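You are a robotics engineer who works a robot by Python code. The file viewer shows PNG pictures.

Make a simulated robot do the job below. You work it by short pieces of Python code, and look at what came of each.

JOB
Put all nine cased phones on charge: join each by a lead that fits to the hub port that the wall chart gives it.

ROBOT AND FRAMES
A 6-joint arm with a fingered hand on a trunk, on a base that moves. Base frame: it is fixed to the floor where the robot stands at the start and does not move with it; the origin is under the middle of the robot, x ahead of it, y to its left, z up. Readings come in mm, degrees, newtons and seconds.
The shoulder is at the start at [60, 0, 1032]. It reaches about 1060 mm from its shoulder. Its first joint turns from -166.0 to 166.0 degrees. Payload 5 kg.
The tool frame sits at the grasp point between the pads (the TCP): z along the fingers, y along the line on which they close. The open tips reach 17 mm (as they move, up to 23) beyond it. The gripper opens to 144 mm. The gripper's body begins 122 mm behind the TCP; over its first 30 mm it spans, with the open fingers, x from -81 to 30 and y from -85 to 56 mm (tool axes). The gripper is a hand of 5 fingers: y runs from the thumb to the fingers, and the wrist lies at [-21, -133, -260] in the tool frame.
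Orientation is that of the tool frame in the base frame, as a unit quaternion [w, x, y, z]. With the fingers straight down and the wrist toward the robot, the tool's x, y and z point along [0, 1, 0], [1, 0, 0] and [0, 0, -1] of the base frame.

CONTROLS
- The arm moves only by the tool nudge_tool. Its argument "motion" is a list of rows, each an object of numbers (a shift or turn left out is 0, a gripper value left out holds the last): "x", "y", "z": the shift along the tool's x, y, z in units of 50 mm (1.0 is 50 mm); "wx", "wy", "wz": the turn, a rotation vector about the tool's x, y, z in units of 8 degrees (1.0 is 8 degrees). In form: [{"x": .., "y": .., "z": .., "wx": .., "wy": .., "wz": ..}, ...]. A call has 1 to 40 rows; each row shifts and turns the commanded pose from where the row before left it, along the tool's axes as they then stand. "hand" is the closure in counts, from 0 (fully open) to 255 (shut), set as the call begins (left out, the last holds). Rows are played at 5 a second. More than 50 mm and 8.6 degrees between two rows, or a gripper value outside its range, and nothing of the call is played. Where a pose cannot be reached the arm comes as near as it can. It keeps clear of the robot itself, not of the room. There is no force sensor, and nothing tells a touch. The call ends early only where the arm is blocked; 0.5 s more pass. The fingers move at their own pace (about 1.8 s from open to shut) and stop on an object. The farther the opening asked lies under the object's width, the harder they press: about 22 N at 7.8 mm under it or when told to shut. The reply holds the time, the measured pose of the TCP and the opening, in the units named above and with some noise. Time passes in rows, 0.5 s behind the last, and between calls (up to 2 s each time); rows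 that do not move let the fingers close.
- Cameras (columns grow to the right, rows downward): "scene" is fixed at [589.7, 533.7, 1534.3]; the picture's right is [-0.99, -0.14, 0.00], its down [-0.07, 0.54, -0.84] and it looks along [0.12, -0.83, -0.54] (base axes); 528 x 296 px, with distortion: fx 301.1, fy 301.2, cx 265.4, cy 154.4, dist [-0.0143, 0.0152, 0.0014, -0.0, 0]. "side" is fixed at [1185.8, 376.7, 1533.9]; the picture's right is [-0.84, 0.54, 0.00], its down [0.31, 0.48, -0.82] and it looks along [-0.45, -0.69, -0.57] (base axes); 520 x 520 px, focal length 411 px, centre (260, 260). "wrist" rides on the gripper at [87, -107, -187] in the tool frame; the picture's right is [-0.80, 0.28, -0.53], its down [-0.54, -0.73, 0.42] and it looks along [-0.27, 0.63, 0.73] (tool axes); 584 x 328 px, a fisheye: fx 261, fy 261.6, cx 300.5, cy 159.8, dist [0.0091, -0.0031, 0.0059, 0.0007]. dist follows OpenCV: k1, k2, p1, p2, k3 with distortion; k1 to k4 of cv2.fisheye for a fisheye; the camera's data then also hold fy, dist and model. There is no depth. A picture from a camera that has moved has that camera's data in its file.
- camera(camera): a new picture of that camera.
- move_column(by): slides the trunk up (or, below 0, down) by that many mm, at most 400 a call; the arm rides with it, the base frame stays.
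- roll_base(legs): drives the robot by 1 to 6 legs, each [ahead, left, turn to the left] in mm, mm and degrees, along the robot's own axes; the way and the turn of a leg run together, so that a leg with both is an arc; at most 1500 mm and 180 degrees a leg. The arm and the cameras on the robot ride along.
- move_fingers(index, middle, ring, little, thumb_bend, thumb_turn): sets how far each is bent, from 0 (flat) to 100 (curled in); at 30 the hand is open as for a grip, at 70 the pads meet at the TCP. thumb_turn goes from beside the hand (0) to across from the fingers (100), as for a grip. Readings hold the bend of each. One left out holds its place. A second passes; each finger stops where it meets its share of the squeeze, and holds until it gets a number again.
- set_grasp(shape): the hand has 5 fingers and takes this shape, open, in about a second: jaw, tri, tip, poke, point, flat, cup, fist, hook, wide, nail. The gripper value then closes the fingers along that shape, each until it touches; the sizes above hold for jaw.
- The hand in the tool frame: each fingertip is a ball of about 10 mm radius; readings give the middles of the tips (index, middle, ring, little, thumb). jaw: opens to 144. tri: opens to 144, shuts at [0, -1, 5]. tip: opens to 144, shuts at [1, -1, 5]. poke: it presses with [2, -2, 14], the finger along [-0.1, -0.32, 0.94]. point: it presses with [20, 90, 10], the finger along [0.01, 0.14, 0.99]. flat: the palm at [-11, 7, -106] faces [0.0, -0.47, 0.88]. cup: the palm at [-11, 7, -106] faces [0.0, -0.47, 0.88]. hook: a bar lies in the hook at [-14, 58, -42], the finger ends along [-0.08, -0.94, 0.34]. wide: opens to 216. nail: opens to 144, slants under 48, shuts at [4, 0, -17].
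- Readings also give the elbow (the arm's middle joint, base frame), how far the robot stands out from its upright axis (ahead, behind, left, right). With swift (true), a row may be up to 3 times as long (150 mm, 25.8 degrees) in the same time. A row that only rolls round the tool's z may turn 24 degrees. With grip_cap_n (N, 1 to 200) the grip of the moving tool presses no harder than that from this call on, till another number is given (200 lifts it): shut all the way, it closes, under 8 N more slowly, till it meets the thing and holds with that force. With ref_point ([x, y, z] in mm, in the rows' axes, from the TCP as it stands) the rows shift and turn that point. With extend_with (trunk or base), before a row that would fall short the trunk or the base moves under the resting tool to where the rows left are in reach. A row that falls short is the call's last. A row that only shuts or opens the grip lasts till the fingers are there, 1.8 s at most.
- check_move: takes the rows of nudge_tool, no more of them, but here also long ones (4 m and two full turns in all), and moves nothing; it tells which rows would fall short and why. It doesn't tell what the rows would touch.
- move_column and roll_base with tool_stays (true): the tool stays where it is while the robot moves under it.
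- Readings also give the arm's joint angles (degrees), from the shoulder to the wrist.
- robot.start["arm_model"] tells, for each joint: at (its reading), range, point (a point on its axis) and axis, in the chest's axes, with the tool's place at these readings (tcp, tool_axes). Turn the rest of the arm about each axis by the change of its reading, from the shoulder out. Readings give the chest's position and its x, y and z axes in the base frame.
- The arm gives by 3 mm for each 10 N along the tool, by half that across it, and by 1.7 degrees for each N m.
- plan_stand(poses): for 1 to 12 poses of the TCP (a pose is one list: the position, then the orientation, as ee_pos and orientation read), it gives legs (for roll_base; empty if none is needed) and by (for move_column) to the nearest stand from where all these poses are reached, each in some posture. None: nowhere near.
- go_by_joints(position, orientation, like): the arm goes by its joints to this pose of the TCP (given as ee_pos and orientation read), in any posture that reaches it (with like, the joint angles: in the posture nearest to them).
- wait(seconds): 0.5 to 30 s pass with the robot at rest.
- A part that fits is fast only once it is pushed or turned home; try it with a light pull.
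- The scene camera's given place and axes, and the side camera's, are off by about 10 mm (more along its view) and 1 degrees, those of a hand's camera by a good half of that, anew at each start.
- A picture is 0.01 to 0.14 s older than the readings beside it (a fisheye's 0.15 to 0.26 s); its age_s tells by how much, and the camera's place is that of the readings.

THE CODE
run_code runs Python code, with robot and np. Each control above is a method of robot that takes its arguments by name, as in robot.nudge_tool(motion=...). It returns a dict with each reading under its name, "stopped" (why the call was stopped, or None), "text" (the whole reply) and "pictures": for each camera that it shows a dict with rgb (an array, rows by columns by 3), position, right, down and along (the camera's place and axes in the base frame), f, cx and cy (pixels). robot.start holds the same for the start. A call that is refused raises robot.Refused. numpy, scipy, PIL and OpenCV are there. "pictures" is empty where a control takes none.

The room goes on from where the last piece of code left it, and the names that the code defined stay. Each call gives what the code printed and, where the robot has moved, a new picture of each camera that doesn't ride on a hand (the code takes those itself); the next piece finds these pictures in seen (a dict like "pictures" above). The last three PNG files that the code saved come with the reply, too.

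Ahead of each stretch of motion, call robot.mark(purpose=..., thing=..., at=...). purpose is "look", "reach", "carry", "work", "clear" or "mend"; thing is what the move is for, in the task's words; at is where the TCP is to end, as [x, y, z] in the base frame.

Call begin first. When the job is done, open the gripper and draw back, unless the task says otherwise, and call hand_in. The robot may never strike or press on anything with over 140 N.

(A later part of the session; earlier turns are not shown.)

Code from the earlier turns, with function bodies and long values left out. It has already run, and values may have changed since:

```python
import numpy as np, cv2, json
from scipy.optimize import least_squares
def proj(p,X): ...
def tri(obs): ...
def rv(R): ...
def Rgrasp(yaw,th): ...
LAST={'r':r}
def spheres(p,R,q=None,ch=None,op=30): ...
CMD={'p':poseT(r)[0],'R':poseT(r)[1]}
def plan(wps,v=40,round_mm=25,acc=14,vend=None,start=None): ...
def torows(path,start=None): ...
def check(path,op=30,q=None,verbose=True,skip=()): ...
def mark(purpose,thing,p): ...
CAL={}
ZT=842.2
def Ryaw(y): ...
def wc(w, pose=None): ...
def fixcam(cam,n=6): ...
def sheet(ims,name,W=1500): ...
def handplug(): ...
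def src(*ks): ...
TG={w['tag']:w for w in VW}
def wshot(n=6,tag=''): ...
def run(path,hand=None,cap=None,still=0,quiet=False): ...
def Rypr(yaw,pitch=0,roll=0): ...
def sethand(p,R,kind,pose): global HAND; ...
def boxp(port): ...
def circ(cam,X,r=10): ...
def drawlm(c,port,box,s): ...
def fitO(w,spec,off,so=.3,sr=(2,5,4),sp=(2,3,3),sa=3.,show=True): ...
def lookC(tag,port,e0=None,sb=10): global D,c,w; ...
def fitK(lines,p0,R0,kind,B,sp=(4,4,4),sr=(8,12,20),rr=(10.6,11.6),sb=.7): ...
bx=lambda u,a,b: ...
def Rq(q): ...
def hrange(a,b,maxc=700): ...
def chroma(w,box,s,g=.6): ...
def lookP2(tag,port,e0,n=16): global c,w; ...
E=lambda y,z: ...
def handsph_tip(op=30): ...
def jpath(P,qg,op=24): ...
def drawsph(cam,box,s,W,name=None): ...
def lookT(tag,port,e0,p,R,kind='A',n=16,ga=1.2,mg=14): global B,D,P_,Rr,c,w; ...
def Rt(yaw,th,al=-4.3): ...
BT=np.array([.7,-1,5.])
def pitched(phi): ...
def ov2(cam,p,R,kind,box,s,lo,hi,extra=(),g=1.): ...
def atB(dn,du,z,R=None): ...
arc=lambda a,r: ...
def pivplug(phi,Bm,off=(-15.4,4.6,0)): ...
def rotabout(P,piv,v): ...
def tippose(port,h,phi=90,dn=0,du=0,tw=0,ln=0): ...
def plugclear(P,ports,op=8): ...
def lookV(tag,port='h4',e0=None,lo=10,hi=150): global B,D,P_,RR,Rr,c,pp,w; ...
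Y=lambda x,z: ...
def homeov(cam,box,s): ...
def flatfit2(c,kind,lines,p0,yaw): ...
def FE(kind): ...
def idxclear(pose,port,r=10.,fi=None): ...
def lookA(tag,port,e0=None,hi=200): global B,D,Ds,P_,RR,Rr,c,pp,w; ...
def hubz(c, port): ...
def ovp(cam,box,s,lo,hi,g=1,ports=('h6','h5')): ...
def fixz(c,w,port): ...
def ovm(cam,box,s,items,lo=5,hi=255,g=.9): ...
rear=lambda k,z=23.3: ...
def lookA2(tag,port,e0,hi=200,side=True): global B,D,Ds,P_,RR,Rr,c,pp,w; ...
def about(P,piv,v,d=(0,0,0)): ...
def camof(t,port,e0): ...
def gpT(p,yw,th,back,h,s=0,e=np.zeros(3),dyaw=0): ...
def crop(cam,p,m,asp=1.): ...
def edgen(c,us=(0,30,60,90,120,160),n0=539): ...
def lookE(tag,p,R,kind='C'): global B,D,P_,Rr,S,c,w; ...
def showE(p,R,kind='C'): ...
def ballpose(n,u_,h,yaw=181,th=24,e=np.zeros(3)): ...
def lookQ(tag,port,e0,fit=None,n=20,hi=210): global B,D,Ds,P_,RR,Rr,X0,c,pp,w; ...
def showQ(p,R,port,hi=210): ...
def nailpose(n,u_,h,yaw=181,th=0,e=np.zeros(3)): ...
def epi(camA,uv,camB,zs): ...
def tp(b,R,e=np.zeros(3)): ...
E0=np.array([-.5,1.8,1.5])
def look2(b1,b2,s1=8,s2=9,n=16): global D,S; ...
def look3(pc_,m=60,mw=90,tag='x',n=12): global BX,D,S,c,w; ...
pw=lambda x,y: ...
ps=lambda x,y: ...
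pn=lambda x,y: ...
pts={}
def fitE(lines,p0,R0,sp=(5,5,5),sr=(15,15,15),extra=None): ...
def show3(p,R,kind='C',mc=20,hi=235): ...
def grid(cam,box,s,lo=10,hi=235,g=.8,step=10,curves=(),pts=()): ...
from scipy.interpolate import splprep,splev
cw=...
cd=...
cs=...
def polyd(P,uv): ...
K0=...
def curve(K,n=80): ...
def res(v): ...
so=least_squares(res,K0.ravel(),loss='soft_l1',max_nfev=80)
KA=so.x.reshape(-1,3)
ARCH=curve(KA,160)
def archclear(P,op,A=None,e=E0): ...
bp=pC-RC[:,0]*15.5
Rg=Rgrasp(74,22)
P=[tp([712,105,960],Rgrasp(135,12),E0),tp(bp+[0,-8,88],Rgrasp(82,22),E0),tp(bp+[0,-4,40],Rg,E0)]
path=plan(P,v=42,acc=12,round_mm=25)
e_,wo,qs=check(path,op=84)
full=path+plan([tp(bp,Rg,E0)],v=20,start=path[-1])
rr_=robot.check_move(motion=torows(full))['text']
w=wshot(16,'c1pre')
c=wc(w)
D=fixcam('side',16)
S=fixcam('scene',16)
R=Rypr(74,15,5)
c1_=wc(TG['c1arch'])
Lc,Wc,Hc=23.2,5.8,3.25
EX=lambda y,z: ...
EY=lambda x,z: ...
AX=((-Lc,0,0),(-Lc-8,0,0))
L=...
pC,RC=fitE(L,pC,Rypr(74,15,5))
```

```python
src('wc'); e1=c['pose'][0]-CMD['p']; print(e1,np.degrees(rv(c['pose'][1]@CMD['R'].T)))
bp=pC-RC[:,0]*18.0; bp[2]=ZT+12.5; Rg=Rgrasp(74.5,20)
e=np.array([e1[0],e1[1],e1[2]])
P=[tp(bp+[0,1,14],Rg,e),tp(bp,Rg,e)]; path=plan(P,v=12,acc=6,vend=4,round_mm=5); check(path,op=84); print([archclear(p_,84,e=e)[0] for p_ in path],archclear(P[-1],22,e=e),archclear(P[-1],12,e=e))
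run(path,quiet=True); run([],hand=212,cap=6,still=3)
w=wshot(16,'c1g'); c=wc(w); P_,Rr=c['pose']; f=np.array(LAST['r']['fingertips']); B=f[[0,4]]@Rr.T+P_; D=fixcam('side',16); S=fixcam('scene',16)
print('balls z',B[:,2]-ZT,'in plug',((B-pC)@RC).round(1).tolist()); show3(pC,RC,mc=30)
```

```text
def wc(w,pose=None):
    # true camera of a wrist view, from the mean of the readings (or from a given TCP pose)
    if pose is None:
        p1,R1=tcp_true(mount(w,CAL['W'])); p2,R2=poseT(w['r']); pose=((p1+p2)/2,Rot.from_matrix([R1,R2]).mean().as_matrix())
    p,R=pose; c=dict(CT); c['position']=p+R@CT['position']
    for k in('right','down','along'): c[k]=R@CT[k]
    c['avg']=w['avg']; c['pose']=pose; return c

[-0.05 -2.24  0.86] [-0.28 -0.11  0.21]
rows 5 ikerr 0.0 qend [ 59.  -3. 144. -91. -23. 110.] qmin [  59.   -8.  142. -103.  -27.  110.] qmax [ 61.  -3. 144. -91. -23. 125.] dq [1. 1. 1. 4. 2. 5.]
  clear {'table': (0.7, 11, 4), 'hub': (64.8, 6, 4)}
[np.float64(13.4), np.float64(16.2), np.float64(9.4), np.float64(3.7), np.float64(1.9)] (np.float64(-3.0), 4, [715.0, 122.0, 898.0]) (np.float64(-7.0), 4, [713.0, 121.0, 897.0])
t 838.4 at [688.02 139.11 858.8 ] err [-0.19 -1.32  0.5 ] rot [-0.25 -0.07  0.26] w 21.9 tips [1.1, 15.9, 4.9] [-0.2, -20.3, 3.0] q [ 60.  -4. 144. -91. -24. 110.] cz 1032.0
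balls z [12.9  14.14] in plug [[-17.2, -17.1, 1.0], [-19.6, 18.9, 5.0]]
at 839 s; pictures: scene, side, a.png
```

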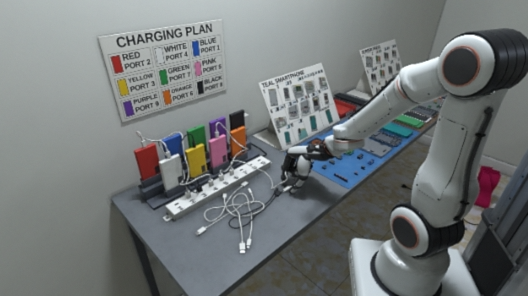

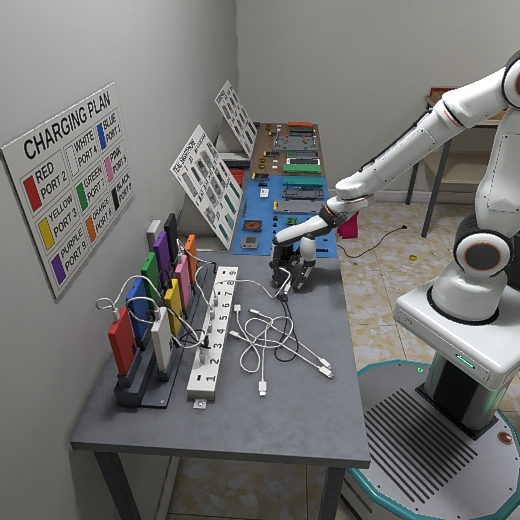

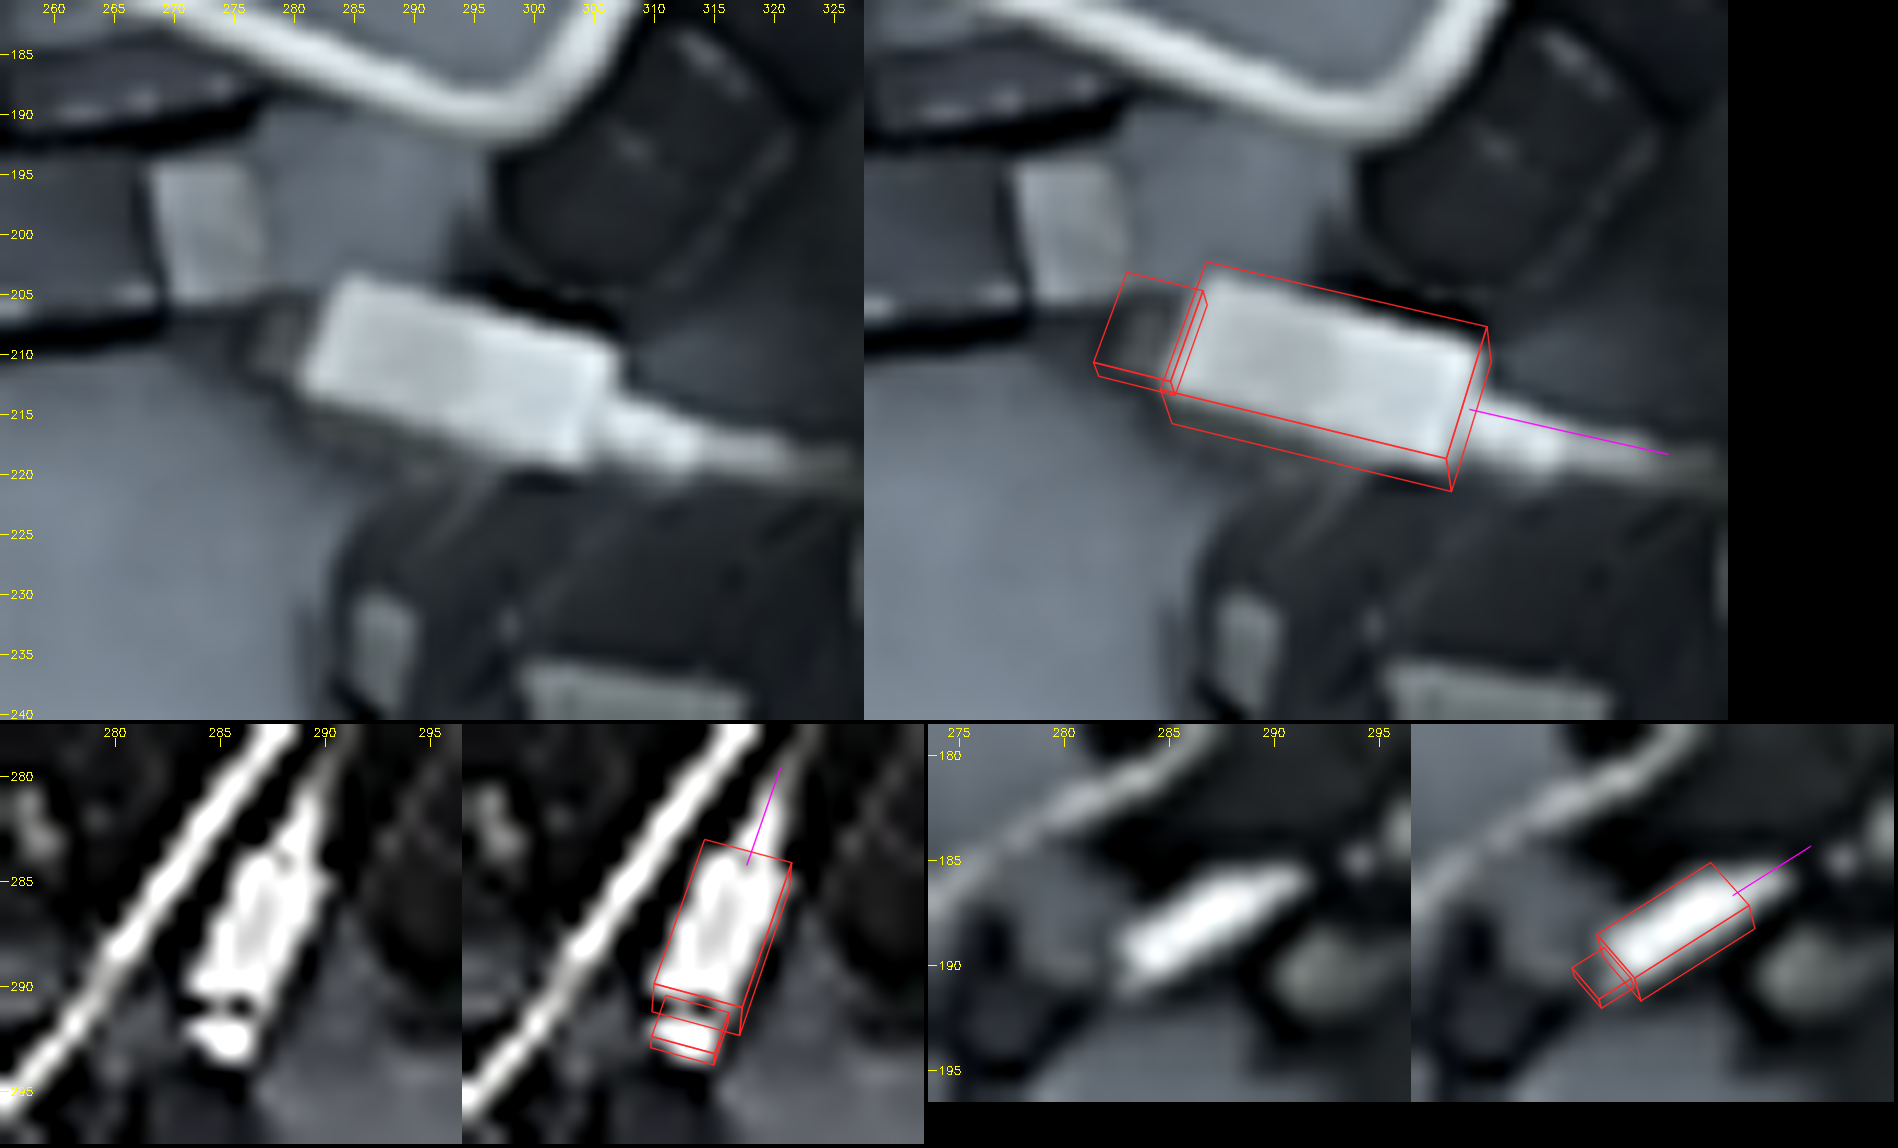

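```python
Bm=B.mean(0)-e; ax=Ryaw(74)[:,0]
P1=about((CMD['p'],CMD['R']),Bm,-ax*2.5+[0,0,-3],d=np.array([0,0,-2.0])+ax*.6+RC[:,1]*-.5)
Bn=f[[0,4]]@P1[1].T+P1[0]+e; print(Bn[:,2]-ZT,((Bn-pC)@RC).round(1).tolist()); assert abs(Bn[0,2]-Bn[1,2])<1
run([P1],still=1,quiet=True); run([],hand=255,cap=10,still=3)
w=wshot(8,'c1g2'); c=wc(w); P_,Rr=c['pose']; f=np.array(LAST['r']['fingertips']); B=f[[0,4]]@Rr.T+P_; print('balls z',B[:,2]-ZT,'in plug',((B-pC)@RC).round(1).tolist())
sethand(pC,RC,'C',c['pose'])
P2=(CMD['p']+[0,-6,30],CMD['R']); mark('carry','phone plug of the orange phone\'s lead',CAL['X']['orange']+[0,0,30])
run(plan([P2],v=12,acc=5),still=2)
w=wshot(16,'c1g3'); c=wc(w); P_,Rr=c['pose']; D=fixcam('side',16); S=fixcam('scene',16); ph,Rh=handplug(); show3(P_+Rr@ph,Rr@Rh,mc=22)
```

```text
[11.57 11.33] [[-18.3, -17.4, -0.8], [-18.2, 18.7, 2.5]]
t 841.2 at [689.4  139.78 858.4 ] err [ 0.85 -1.09  1.96] rot [-0.16  0.28  0.19] w 3.7 tips [2.3, 11.0, 6.2] [1.6, -16.2, 4.6] q [ 58.  -5. 147. -79. -20.  99.] cz 1032.1
balls z [11.81 11.98] in plug [[-15.9, -13.6, 0.6], [-15.8, 13.5, 3.4]]
tip [18.64 -3.77 20.36] rot [-3.6 16.6  3.8] pinch [ 5.8 -2.9 10.8]
t 843.1 at [687.7  132.44 885.9 ] err [-0.84 -2.42 -0.54] rot [-0.23  0.19  0.17] w 0.1 tips [2.5, 6.5, 6.2] [0.2, -9.3, 5.0] q [ 60.  -9. 146. -96. -22. 116.] cz 1032.0
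at 843 s; pictures: scene, side, a.png
```

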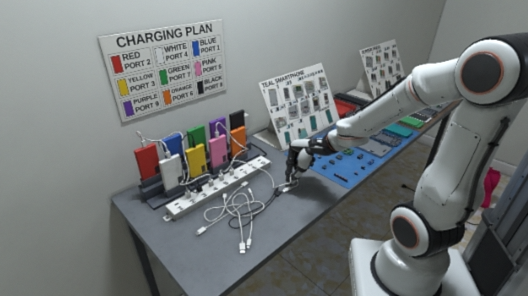

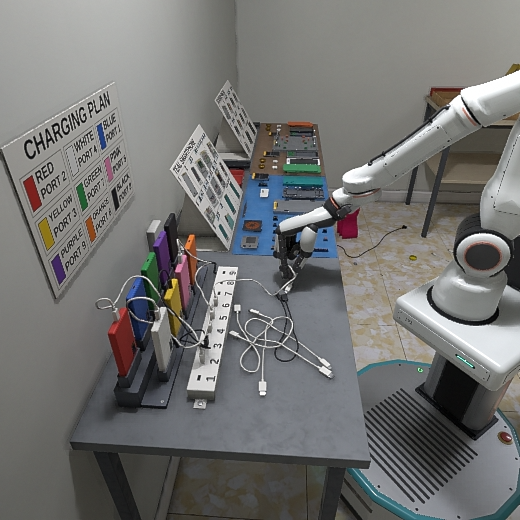

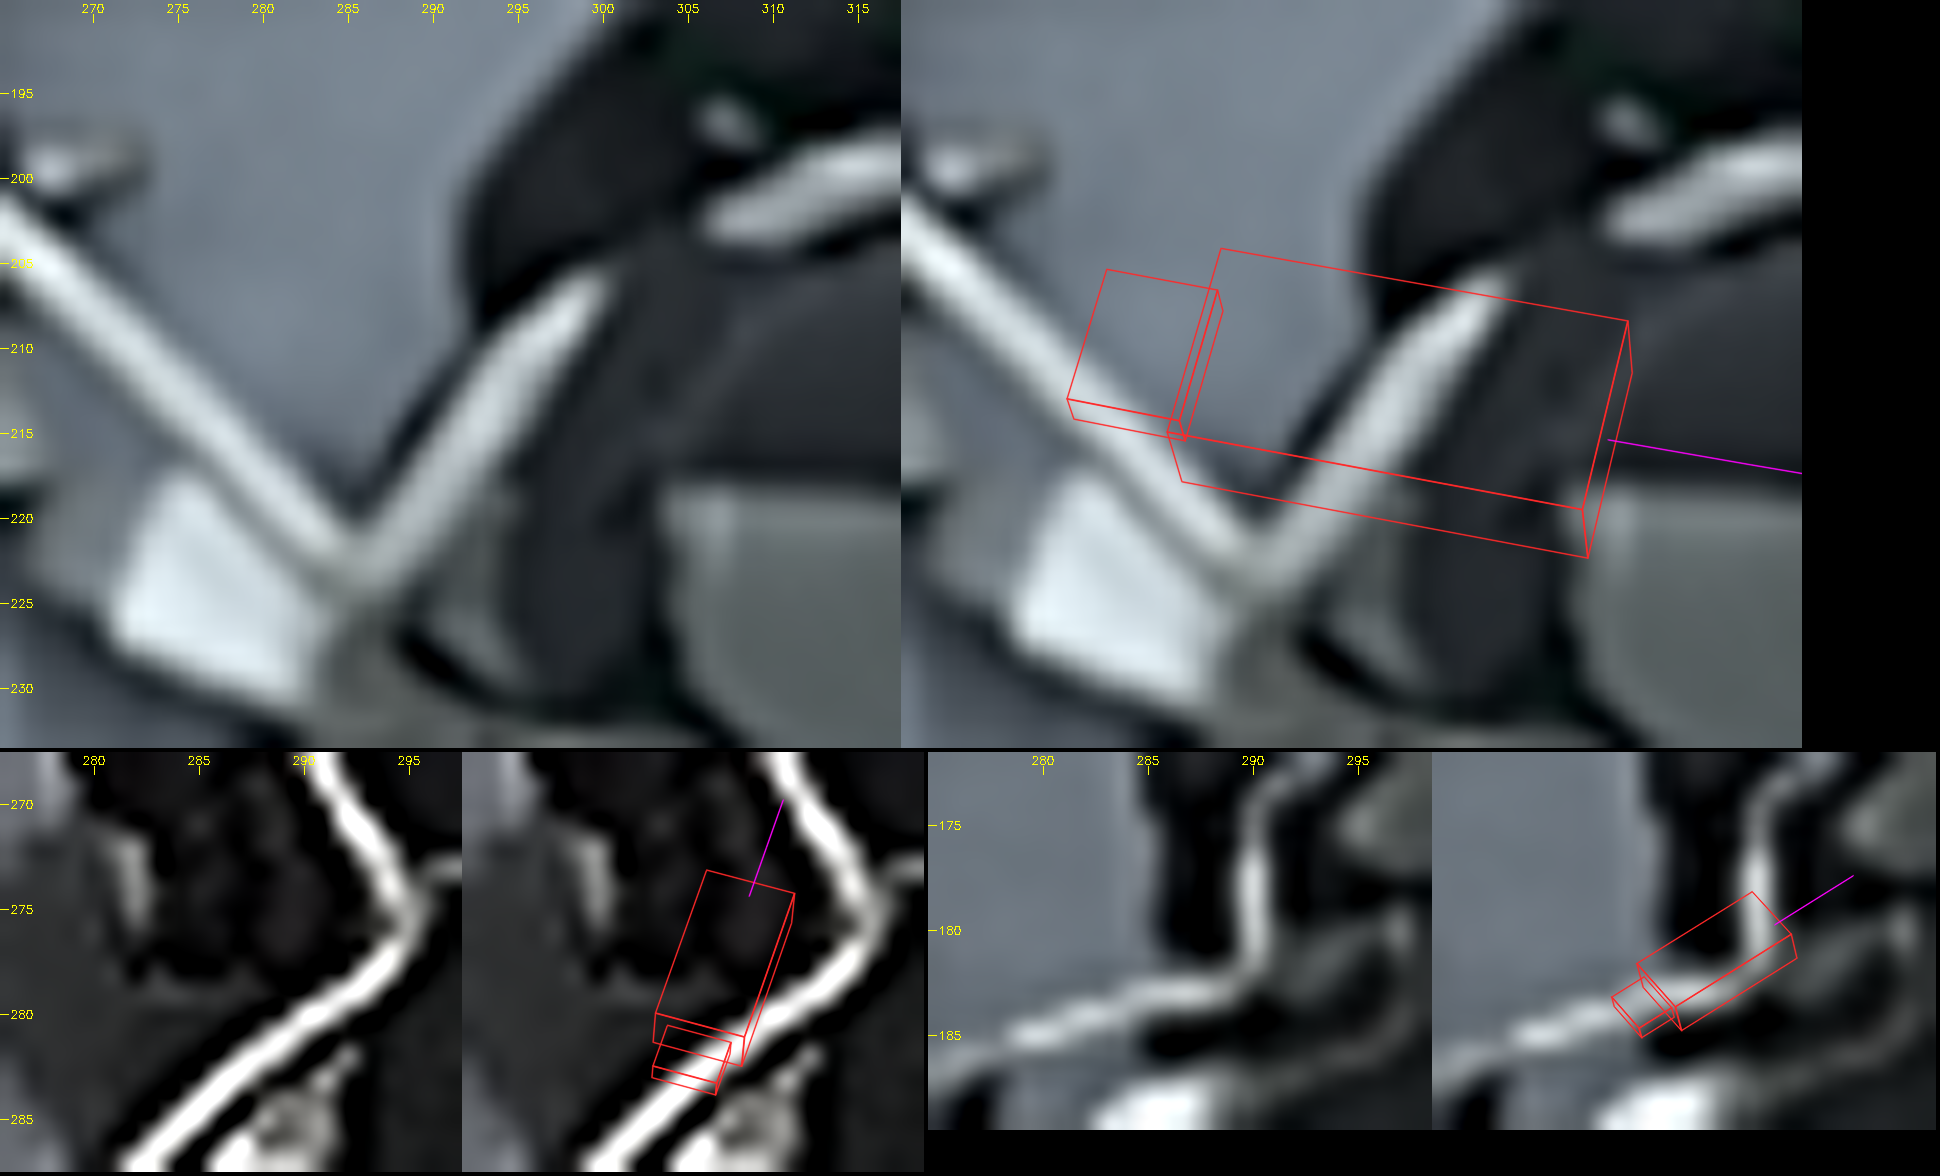

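```python
c2=wc(TG['c1g2'])
sheet([ov2(c2,pC,RC,'C',(262,185,332,240),13,15,235,g=.8),grid(c,(230,160,380,270),6),grid(D,(255,250,315,305),12,step=5)],'a.png',1960)
```

```text
at 843 s; pictures: a.png
```

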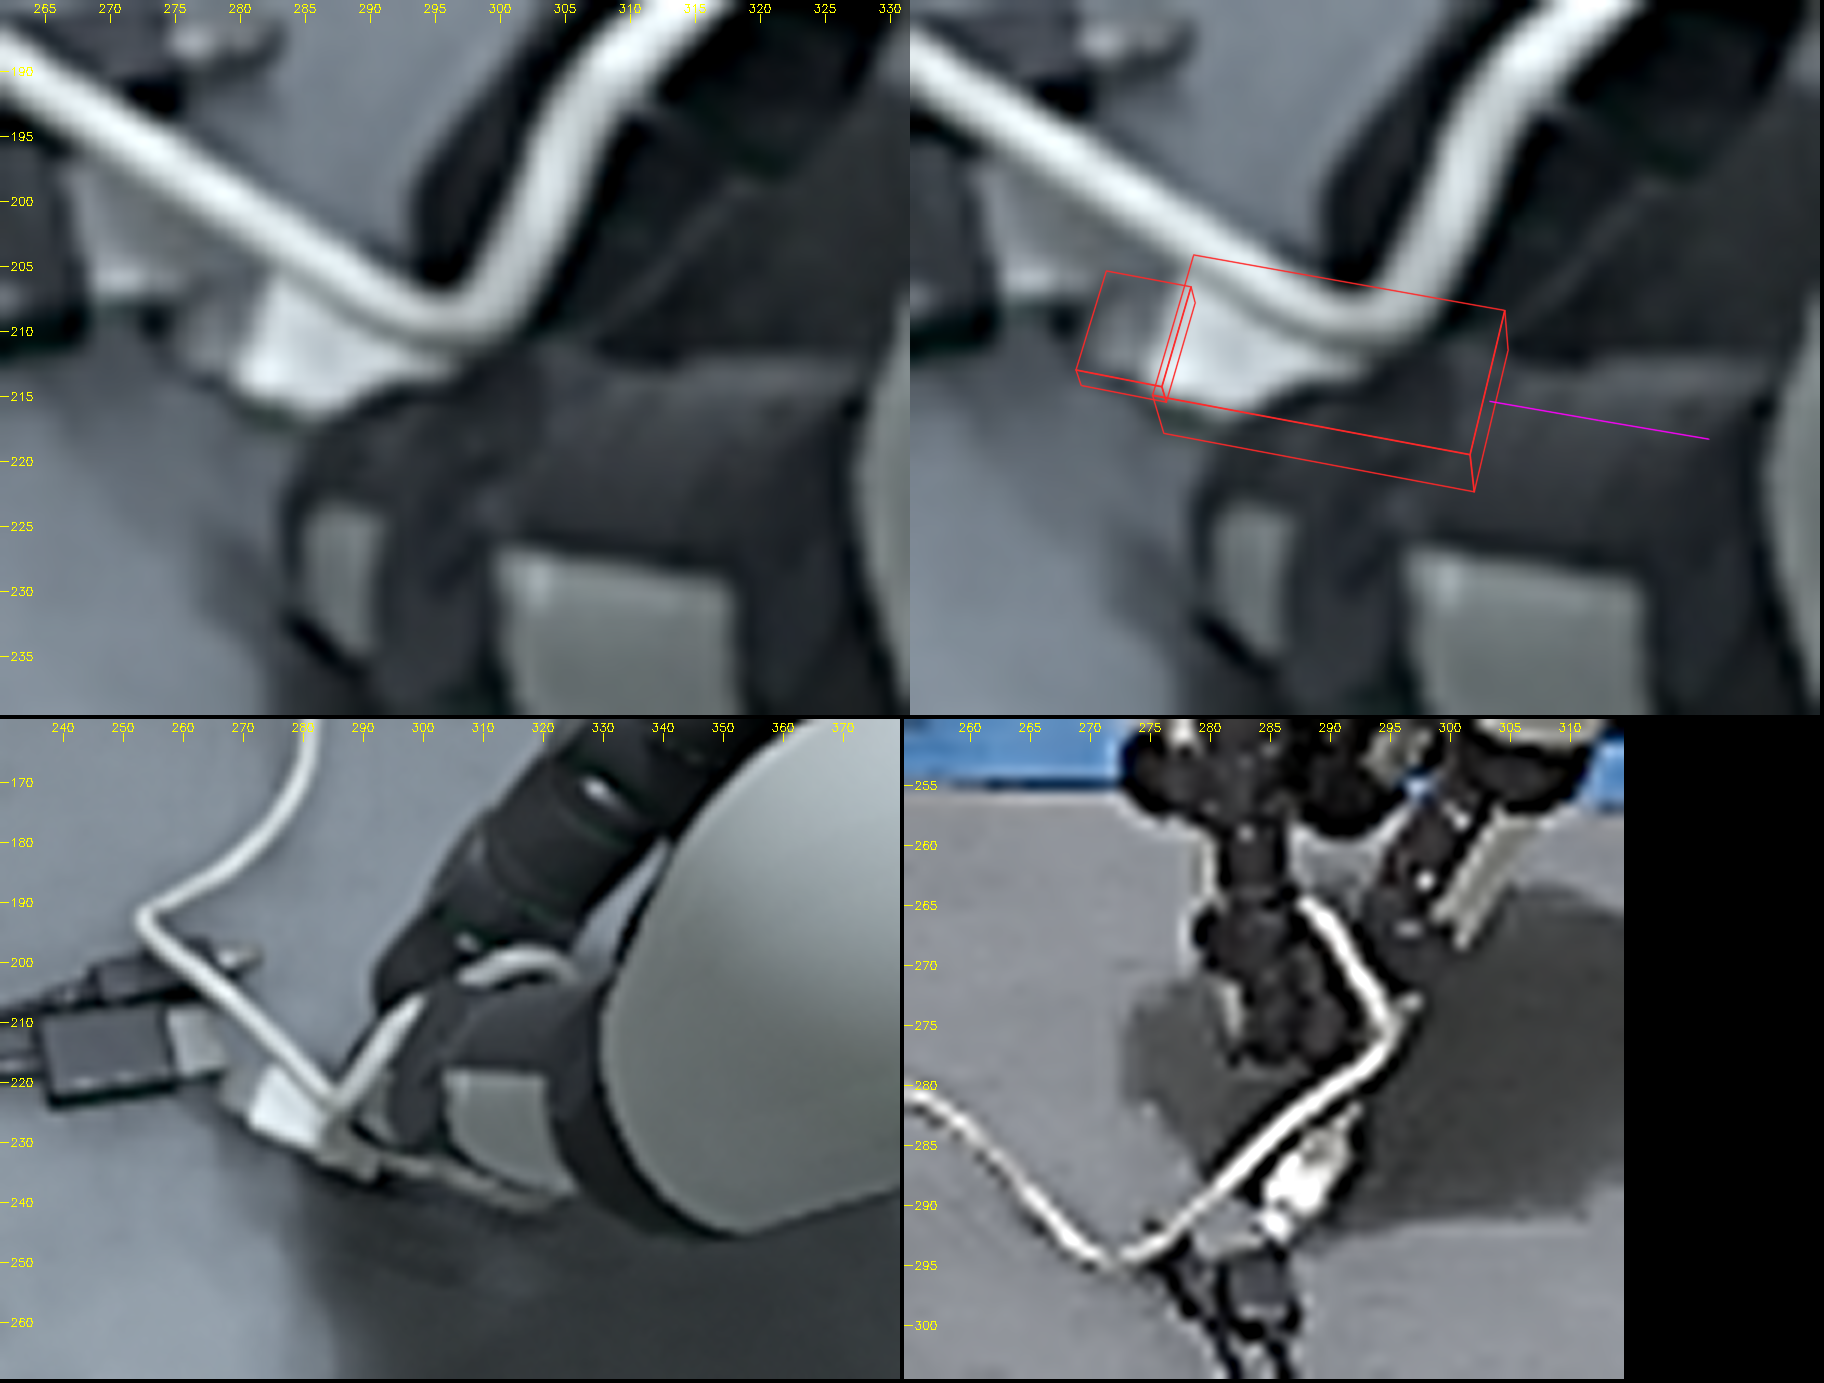

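```python
bm=CMD['p']+CMD['R']@BT+e; print(bm)
P2=tp(bm+[4,-4,24],Rgrasp(76,22),e); path=plan([P2],v=10,acc=5); print(robot.check_move(motion=torows(path))['text'][:60])
mark('mend','phone plug of the orange phone\'s lead',P2[0]); run(path,still=2)
w=wshot(16,'c1r'); c=wc(w); D=fixcam('side',16); S=fixcam('scene',16)
sheet([grid(c,(230,170,350,270),8),grid(D,(255,245,315,305),13,step=5),grid(S,(260,155,315,200),13,step=5)],'a.png',1960)
```

```text
[688.49 135.13 882.8 ]
every row is in reach
fingertips at the last pose, as now be
t 844.7 at [693.37 129.47 910.2 ] err [ 0.47 -1.21 -0.12] rot [-0.4   0.24  0.02] w 0.1 tips [2.9, 7.1, 6.0] [0.2, -9.3, 5.0] q [  62.   -8.  140. -109.  -31.  131.] cz 1032.0
at 845 s; pictures: scene, side, a.png
```

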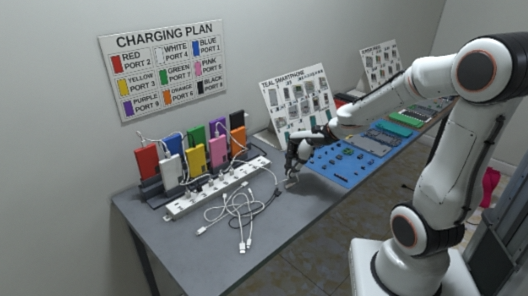

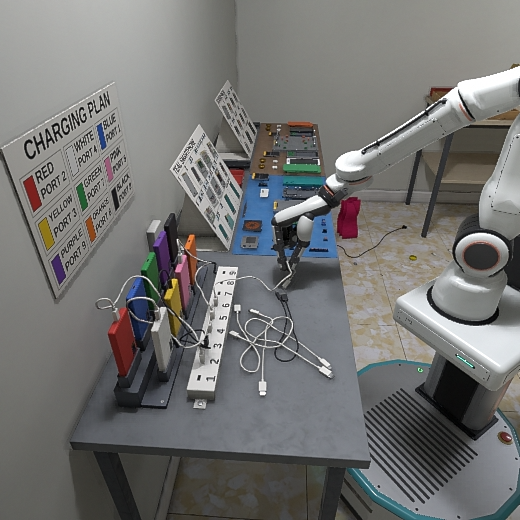

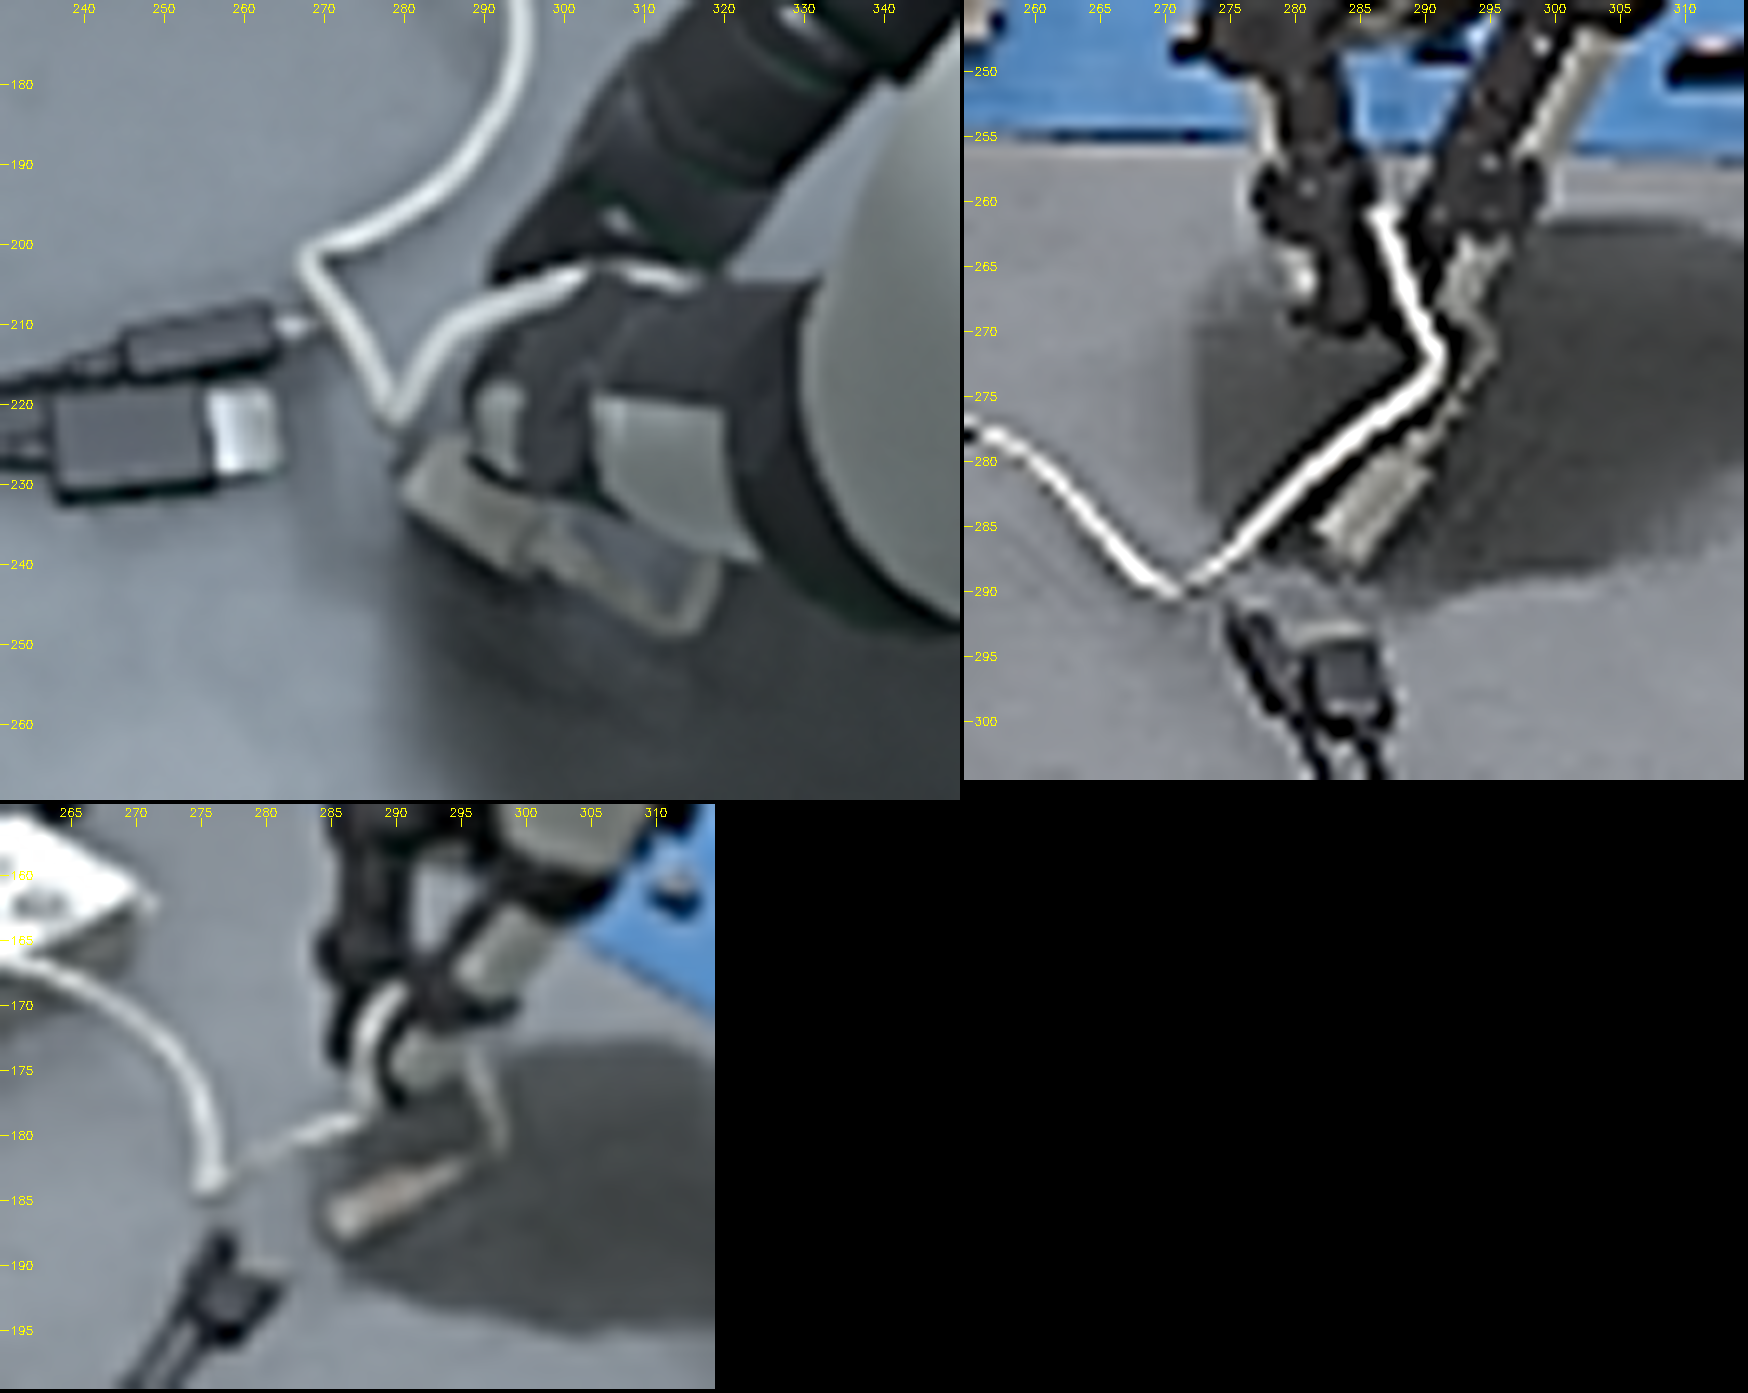

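```python
run([],hand=185,cap=10,still=5)
w=wshot(16,'c1r2'); c=wc(w); D=fixcam('side',20); S=fixcam('scene',20)
sheet([grid(c,(255,180,335,260),11,step=5),grid(D,(265,255,305,300),19,step=5),grid(S,(268,160,308,198),13,step=5)],'a.png',1960)
```

```text
t 846.8 at [693.37 129.47 910.2 ] err [ 0.47 -1.21 -0.12] rot [-0.4   0.24  0.02] w 42.1 tips [1.1, 30.0, 6.3] [-0.9, -32.2, 4.0] q [  62.   -8.  140. -109.  -31.  131.] cz 1032.0
at 847 s; pictures: scene, side, a.png
```

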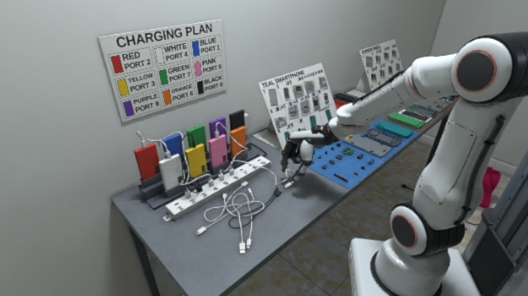

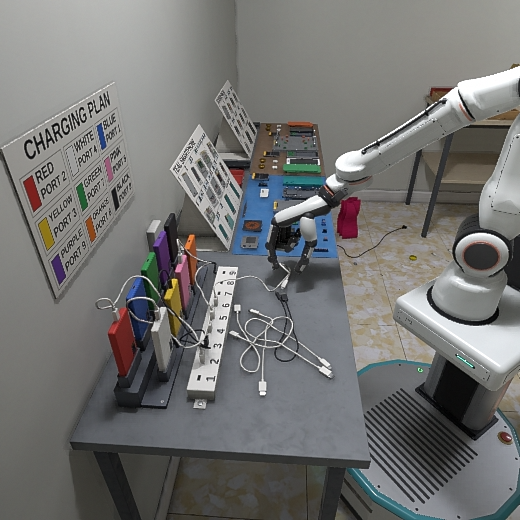

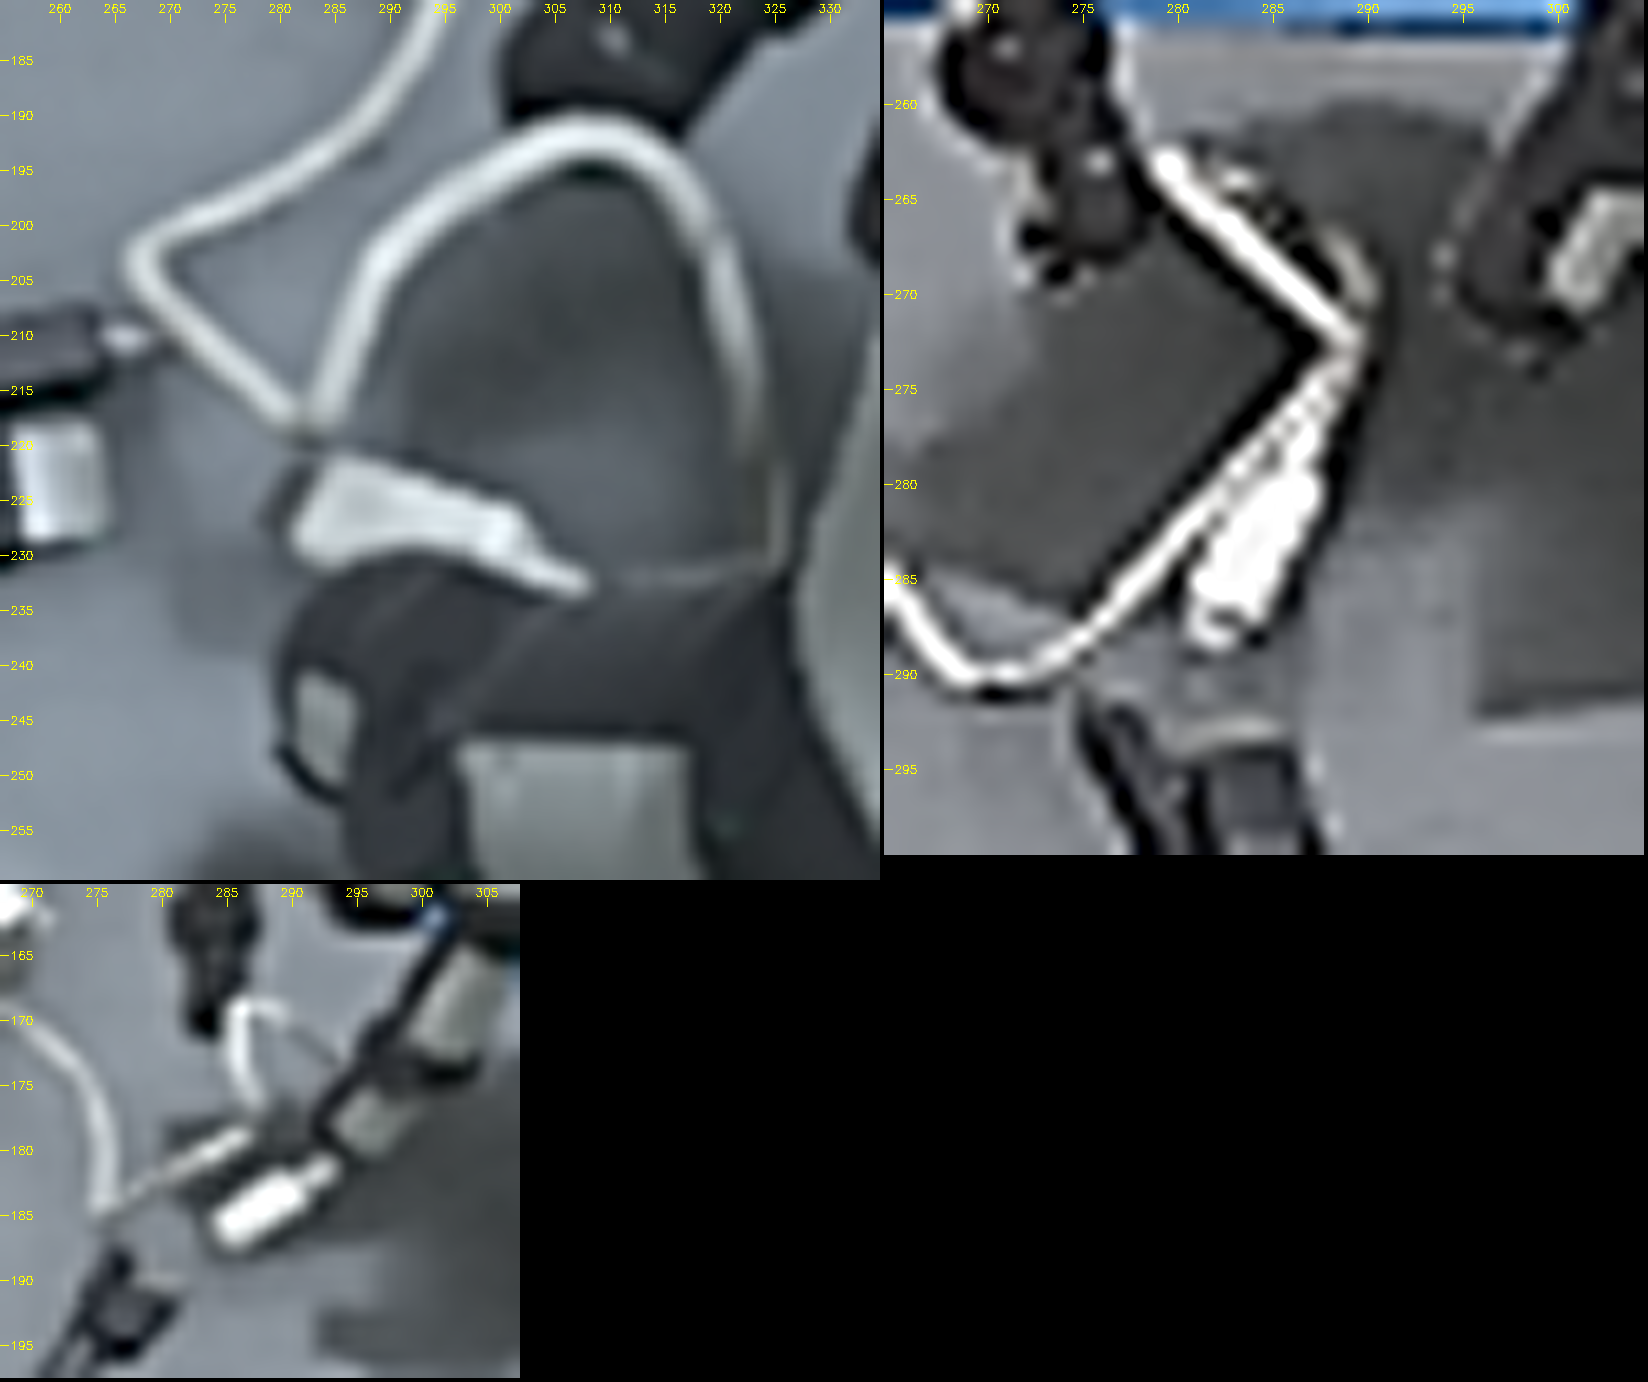

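```python
for nm,a,b,d in [('front',(282.7,286.5),(284.9,186.3),(283.2,226.2)),('rear',(286,280),(290.3,183),(300.5,230)),('relief',(287,277.2),(293,181.3),(306.5,232.3)),('top',(279.3,263),(286.5,168.6),(308,192)),('knee',(289,272.2),(287.5,178),(282.5,218))]:
    X,res=tri([(D,a),(S,b),(c,d)]); print(nm,(X-[0,0,ZT]).round(1),np.round(res,1).tolist()); pts[nm]=X
dv=pts['front']-pts['rear']; yw=np.degrees(np.arctan2(dv[1],dv[0])); pt=np.degrees(np.arcsin(-dv[2]/np.linalg.norm(dv))); print(yw,pt,np.linalg.norm(dv))
P_,Rr=c['pose']; f=np.array(LAST['r']['fingertips']); print((f[[0,4]]@Rr.T+P_-[0,0,ZT]).round(1))
show3(pts['front'],Rypr(yw,pt,0),mc=18)
```

```text
front [700.9 140.4   7.6] [[-0.0, -0.1], [0.0, 0.1], [-0.0, -0.0]]
rear [693.2 122.2  17. ] [[-0.3, -0.4], [-0.2, 0.0], [-0.1, 1.4]]
relief [689.6 115.   21.8] [[0.1, -0.5], [-0.8, 0.2], [1.1, 1.4]]
top [711.  126.7  73.7] [[0.4, 0.3], [-0.3, -0.1], [1.1, -0.3]]
knee [685.7 147.7  59.6] [[0.1, 0.5], [-0.1, -0.5], [0.2, 1.1]]
67.35227098448887 25.373083413275417 21.884068639187
[[723.4 125.9  63.2]
 [662.4 138.3  64.6]]
at 847 s; pictures: a.png
```

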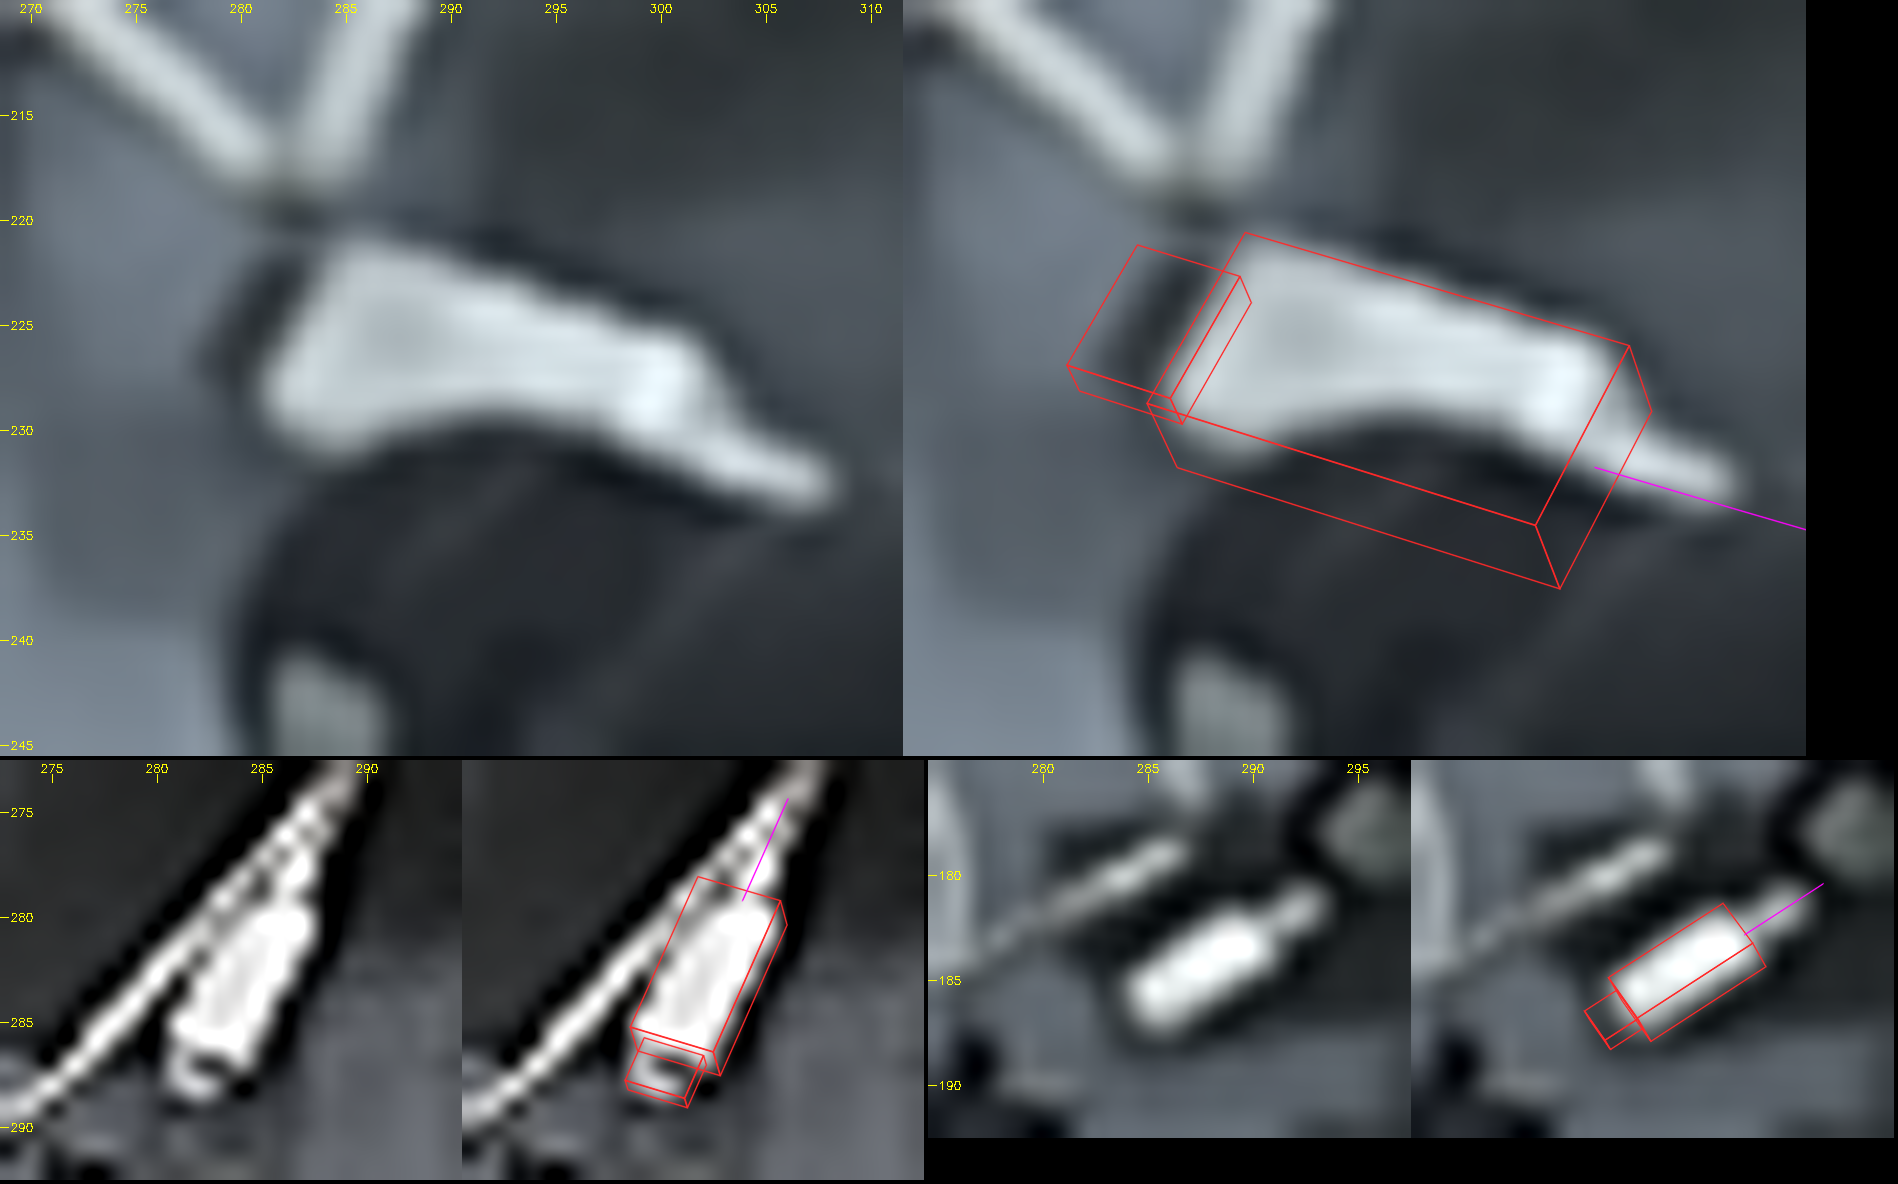

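```python
pC=pts['front']+[0,.3,-2.0]; RC=Rypr(67.5,25,0); bp=pC-RC[:,0]*17; print(bp-[0,0,ZT]); bp[2]=ZT+12.8
e=np.array([.3,-1.5,.4])
for th in (18,21,24,27):
    Rg=Rgrasp(67.5,th); P=[tp(bp+[1,2,25],Rgrasp(70,th+2),e),tp(bp,Rg,e)]; path=plan(P,v=13,acc=6,vend=4,round_mm=8); e_,wo,qs=check(path,op=42)
    if e_<.3 and qs[:,3].max()<146.3: break
rr_=robot.check_move(motion=torows(path))['text']; print(th,rr_[:60]); assert 'every row' in rr_
mark('reach','phone plug of the orange phone\'s lead',P[-1][0]); run(path,quiet=True); run([],hand=208,cap=6,still=2)
w=wshot(16,'c1h'); c=wc(w); P_,Rr=c['pose']; f=np.array(LAST['r']['fingertips']); B=f[[0,4]]@Rr.T+P_; D=fixcam('side',20); S=fixcam('scene',20)
print('balls z',B[:,2]-ZT,'in plug',((B-pC)@RC).round(1).tolist()); show3(pC,RC,mc=22)
```

```text
[694.96 126.5   12.78]
rows 7 ikerr 0.0 qend [ 57.  -5. 144. -92. -15. 113.] qmin [  57.   -8.  140. -107.  -30.  113.] qmax [ 62.  -5. 144. -92. -15. 130.] dq [1. 1. 1. 4. 3. 5.]
  clear {'table': (1.4, 11, 6)}
18 every row is in reach
fingertips at the last pose, as now be
t 849.9 at [693.65 124.15 859.9 ] err [-1.09 -1.42  0.76] rot [-0.41  0.05  0.1 ] w 27.7 tips [0.1, 23.2, 5.1] [-0.1, -23.9, 4.0] q [ 57.  -5. 144. -93. -14. 114.] cz 1032.0
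balls z [13.2  14.03] in plug [[-18.0, -23.5, -0.0], [-19.0, 23.6, 0.5]]
at 850 s; pictures: scene, side, a.png
```

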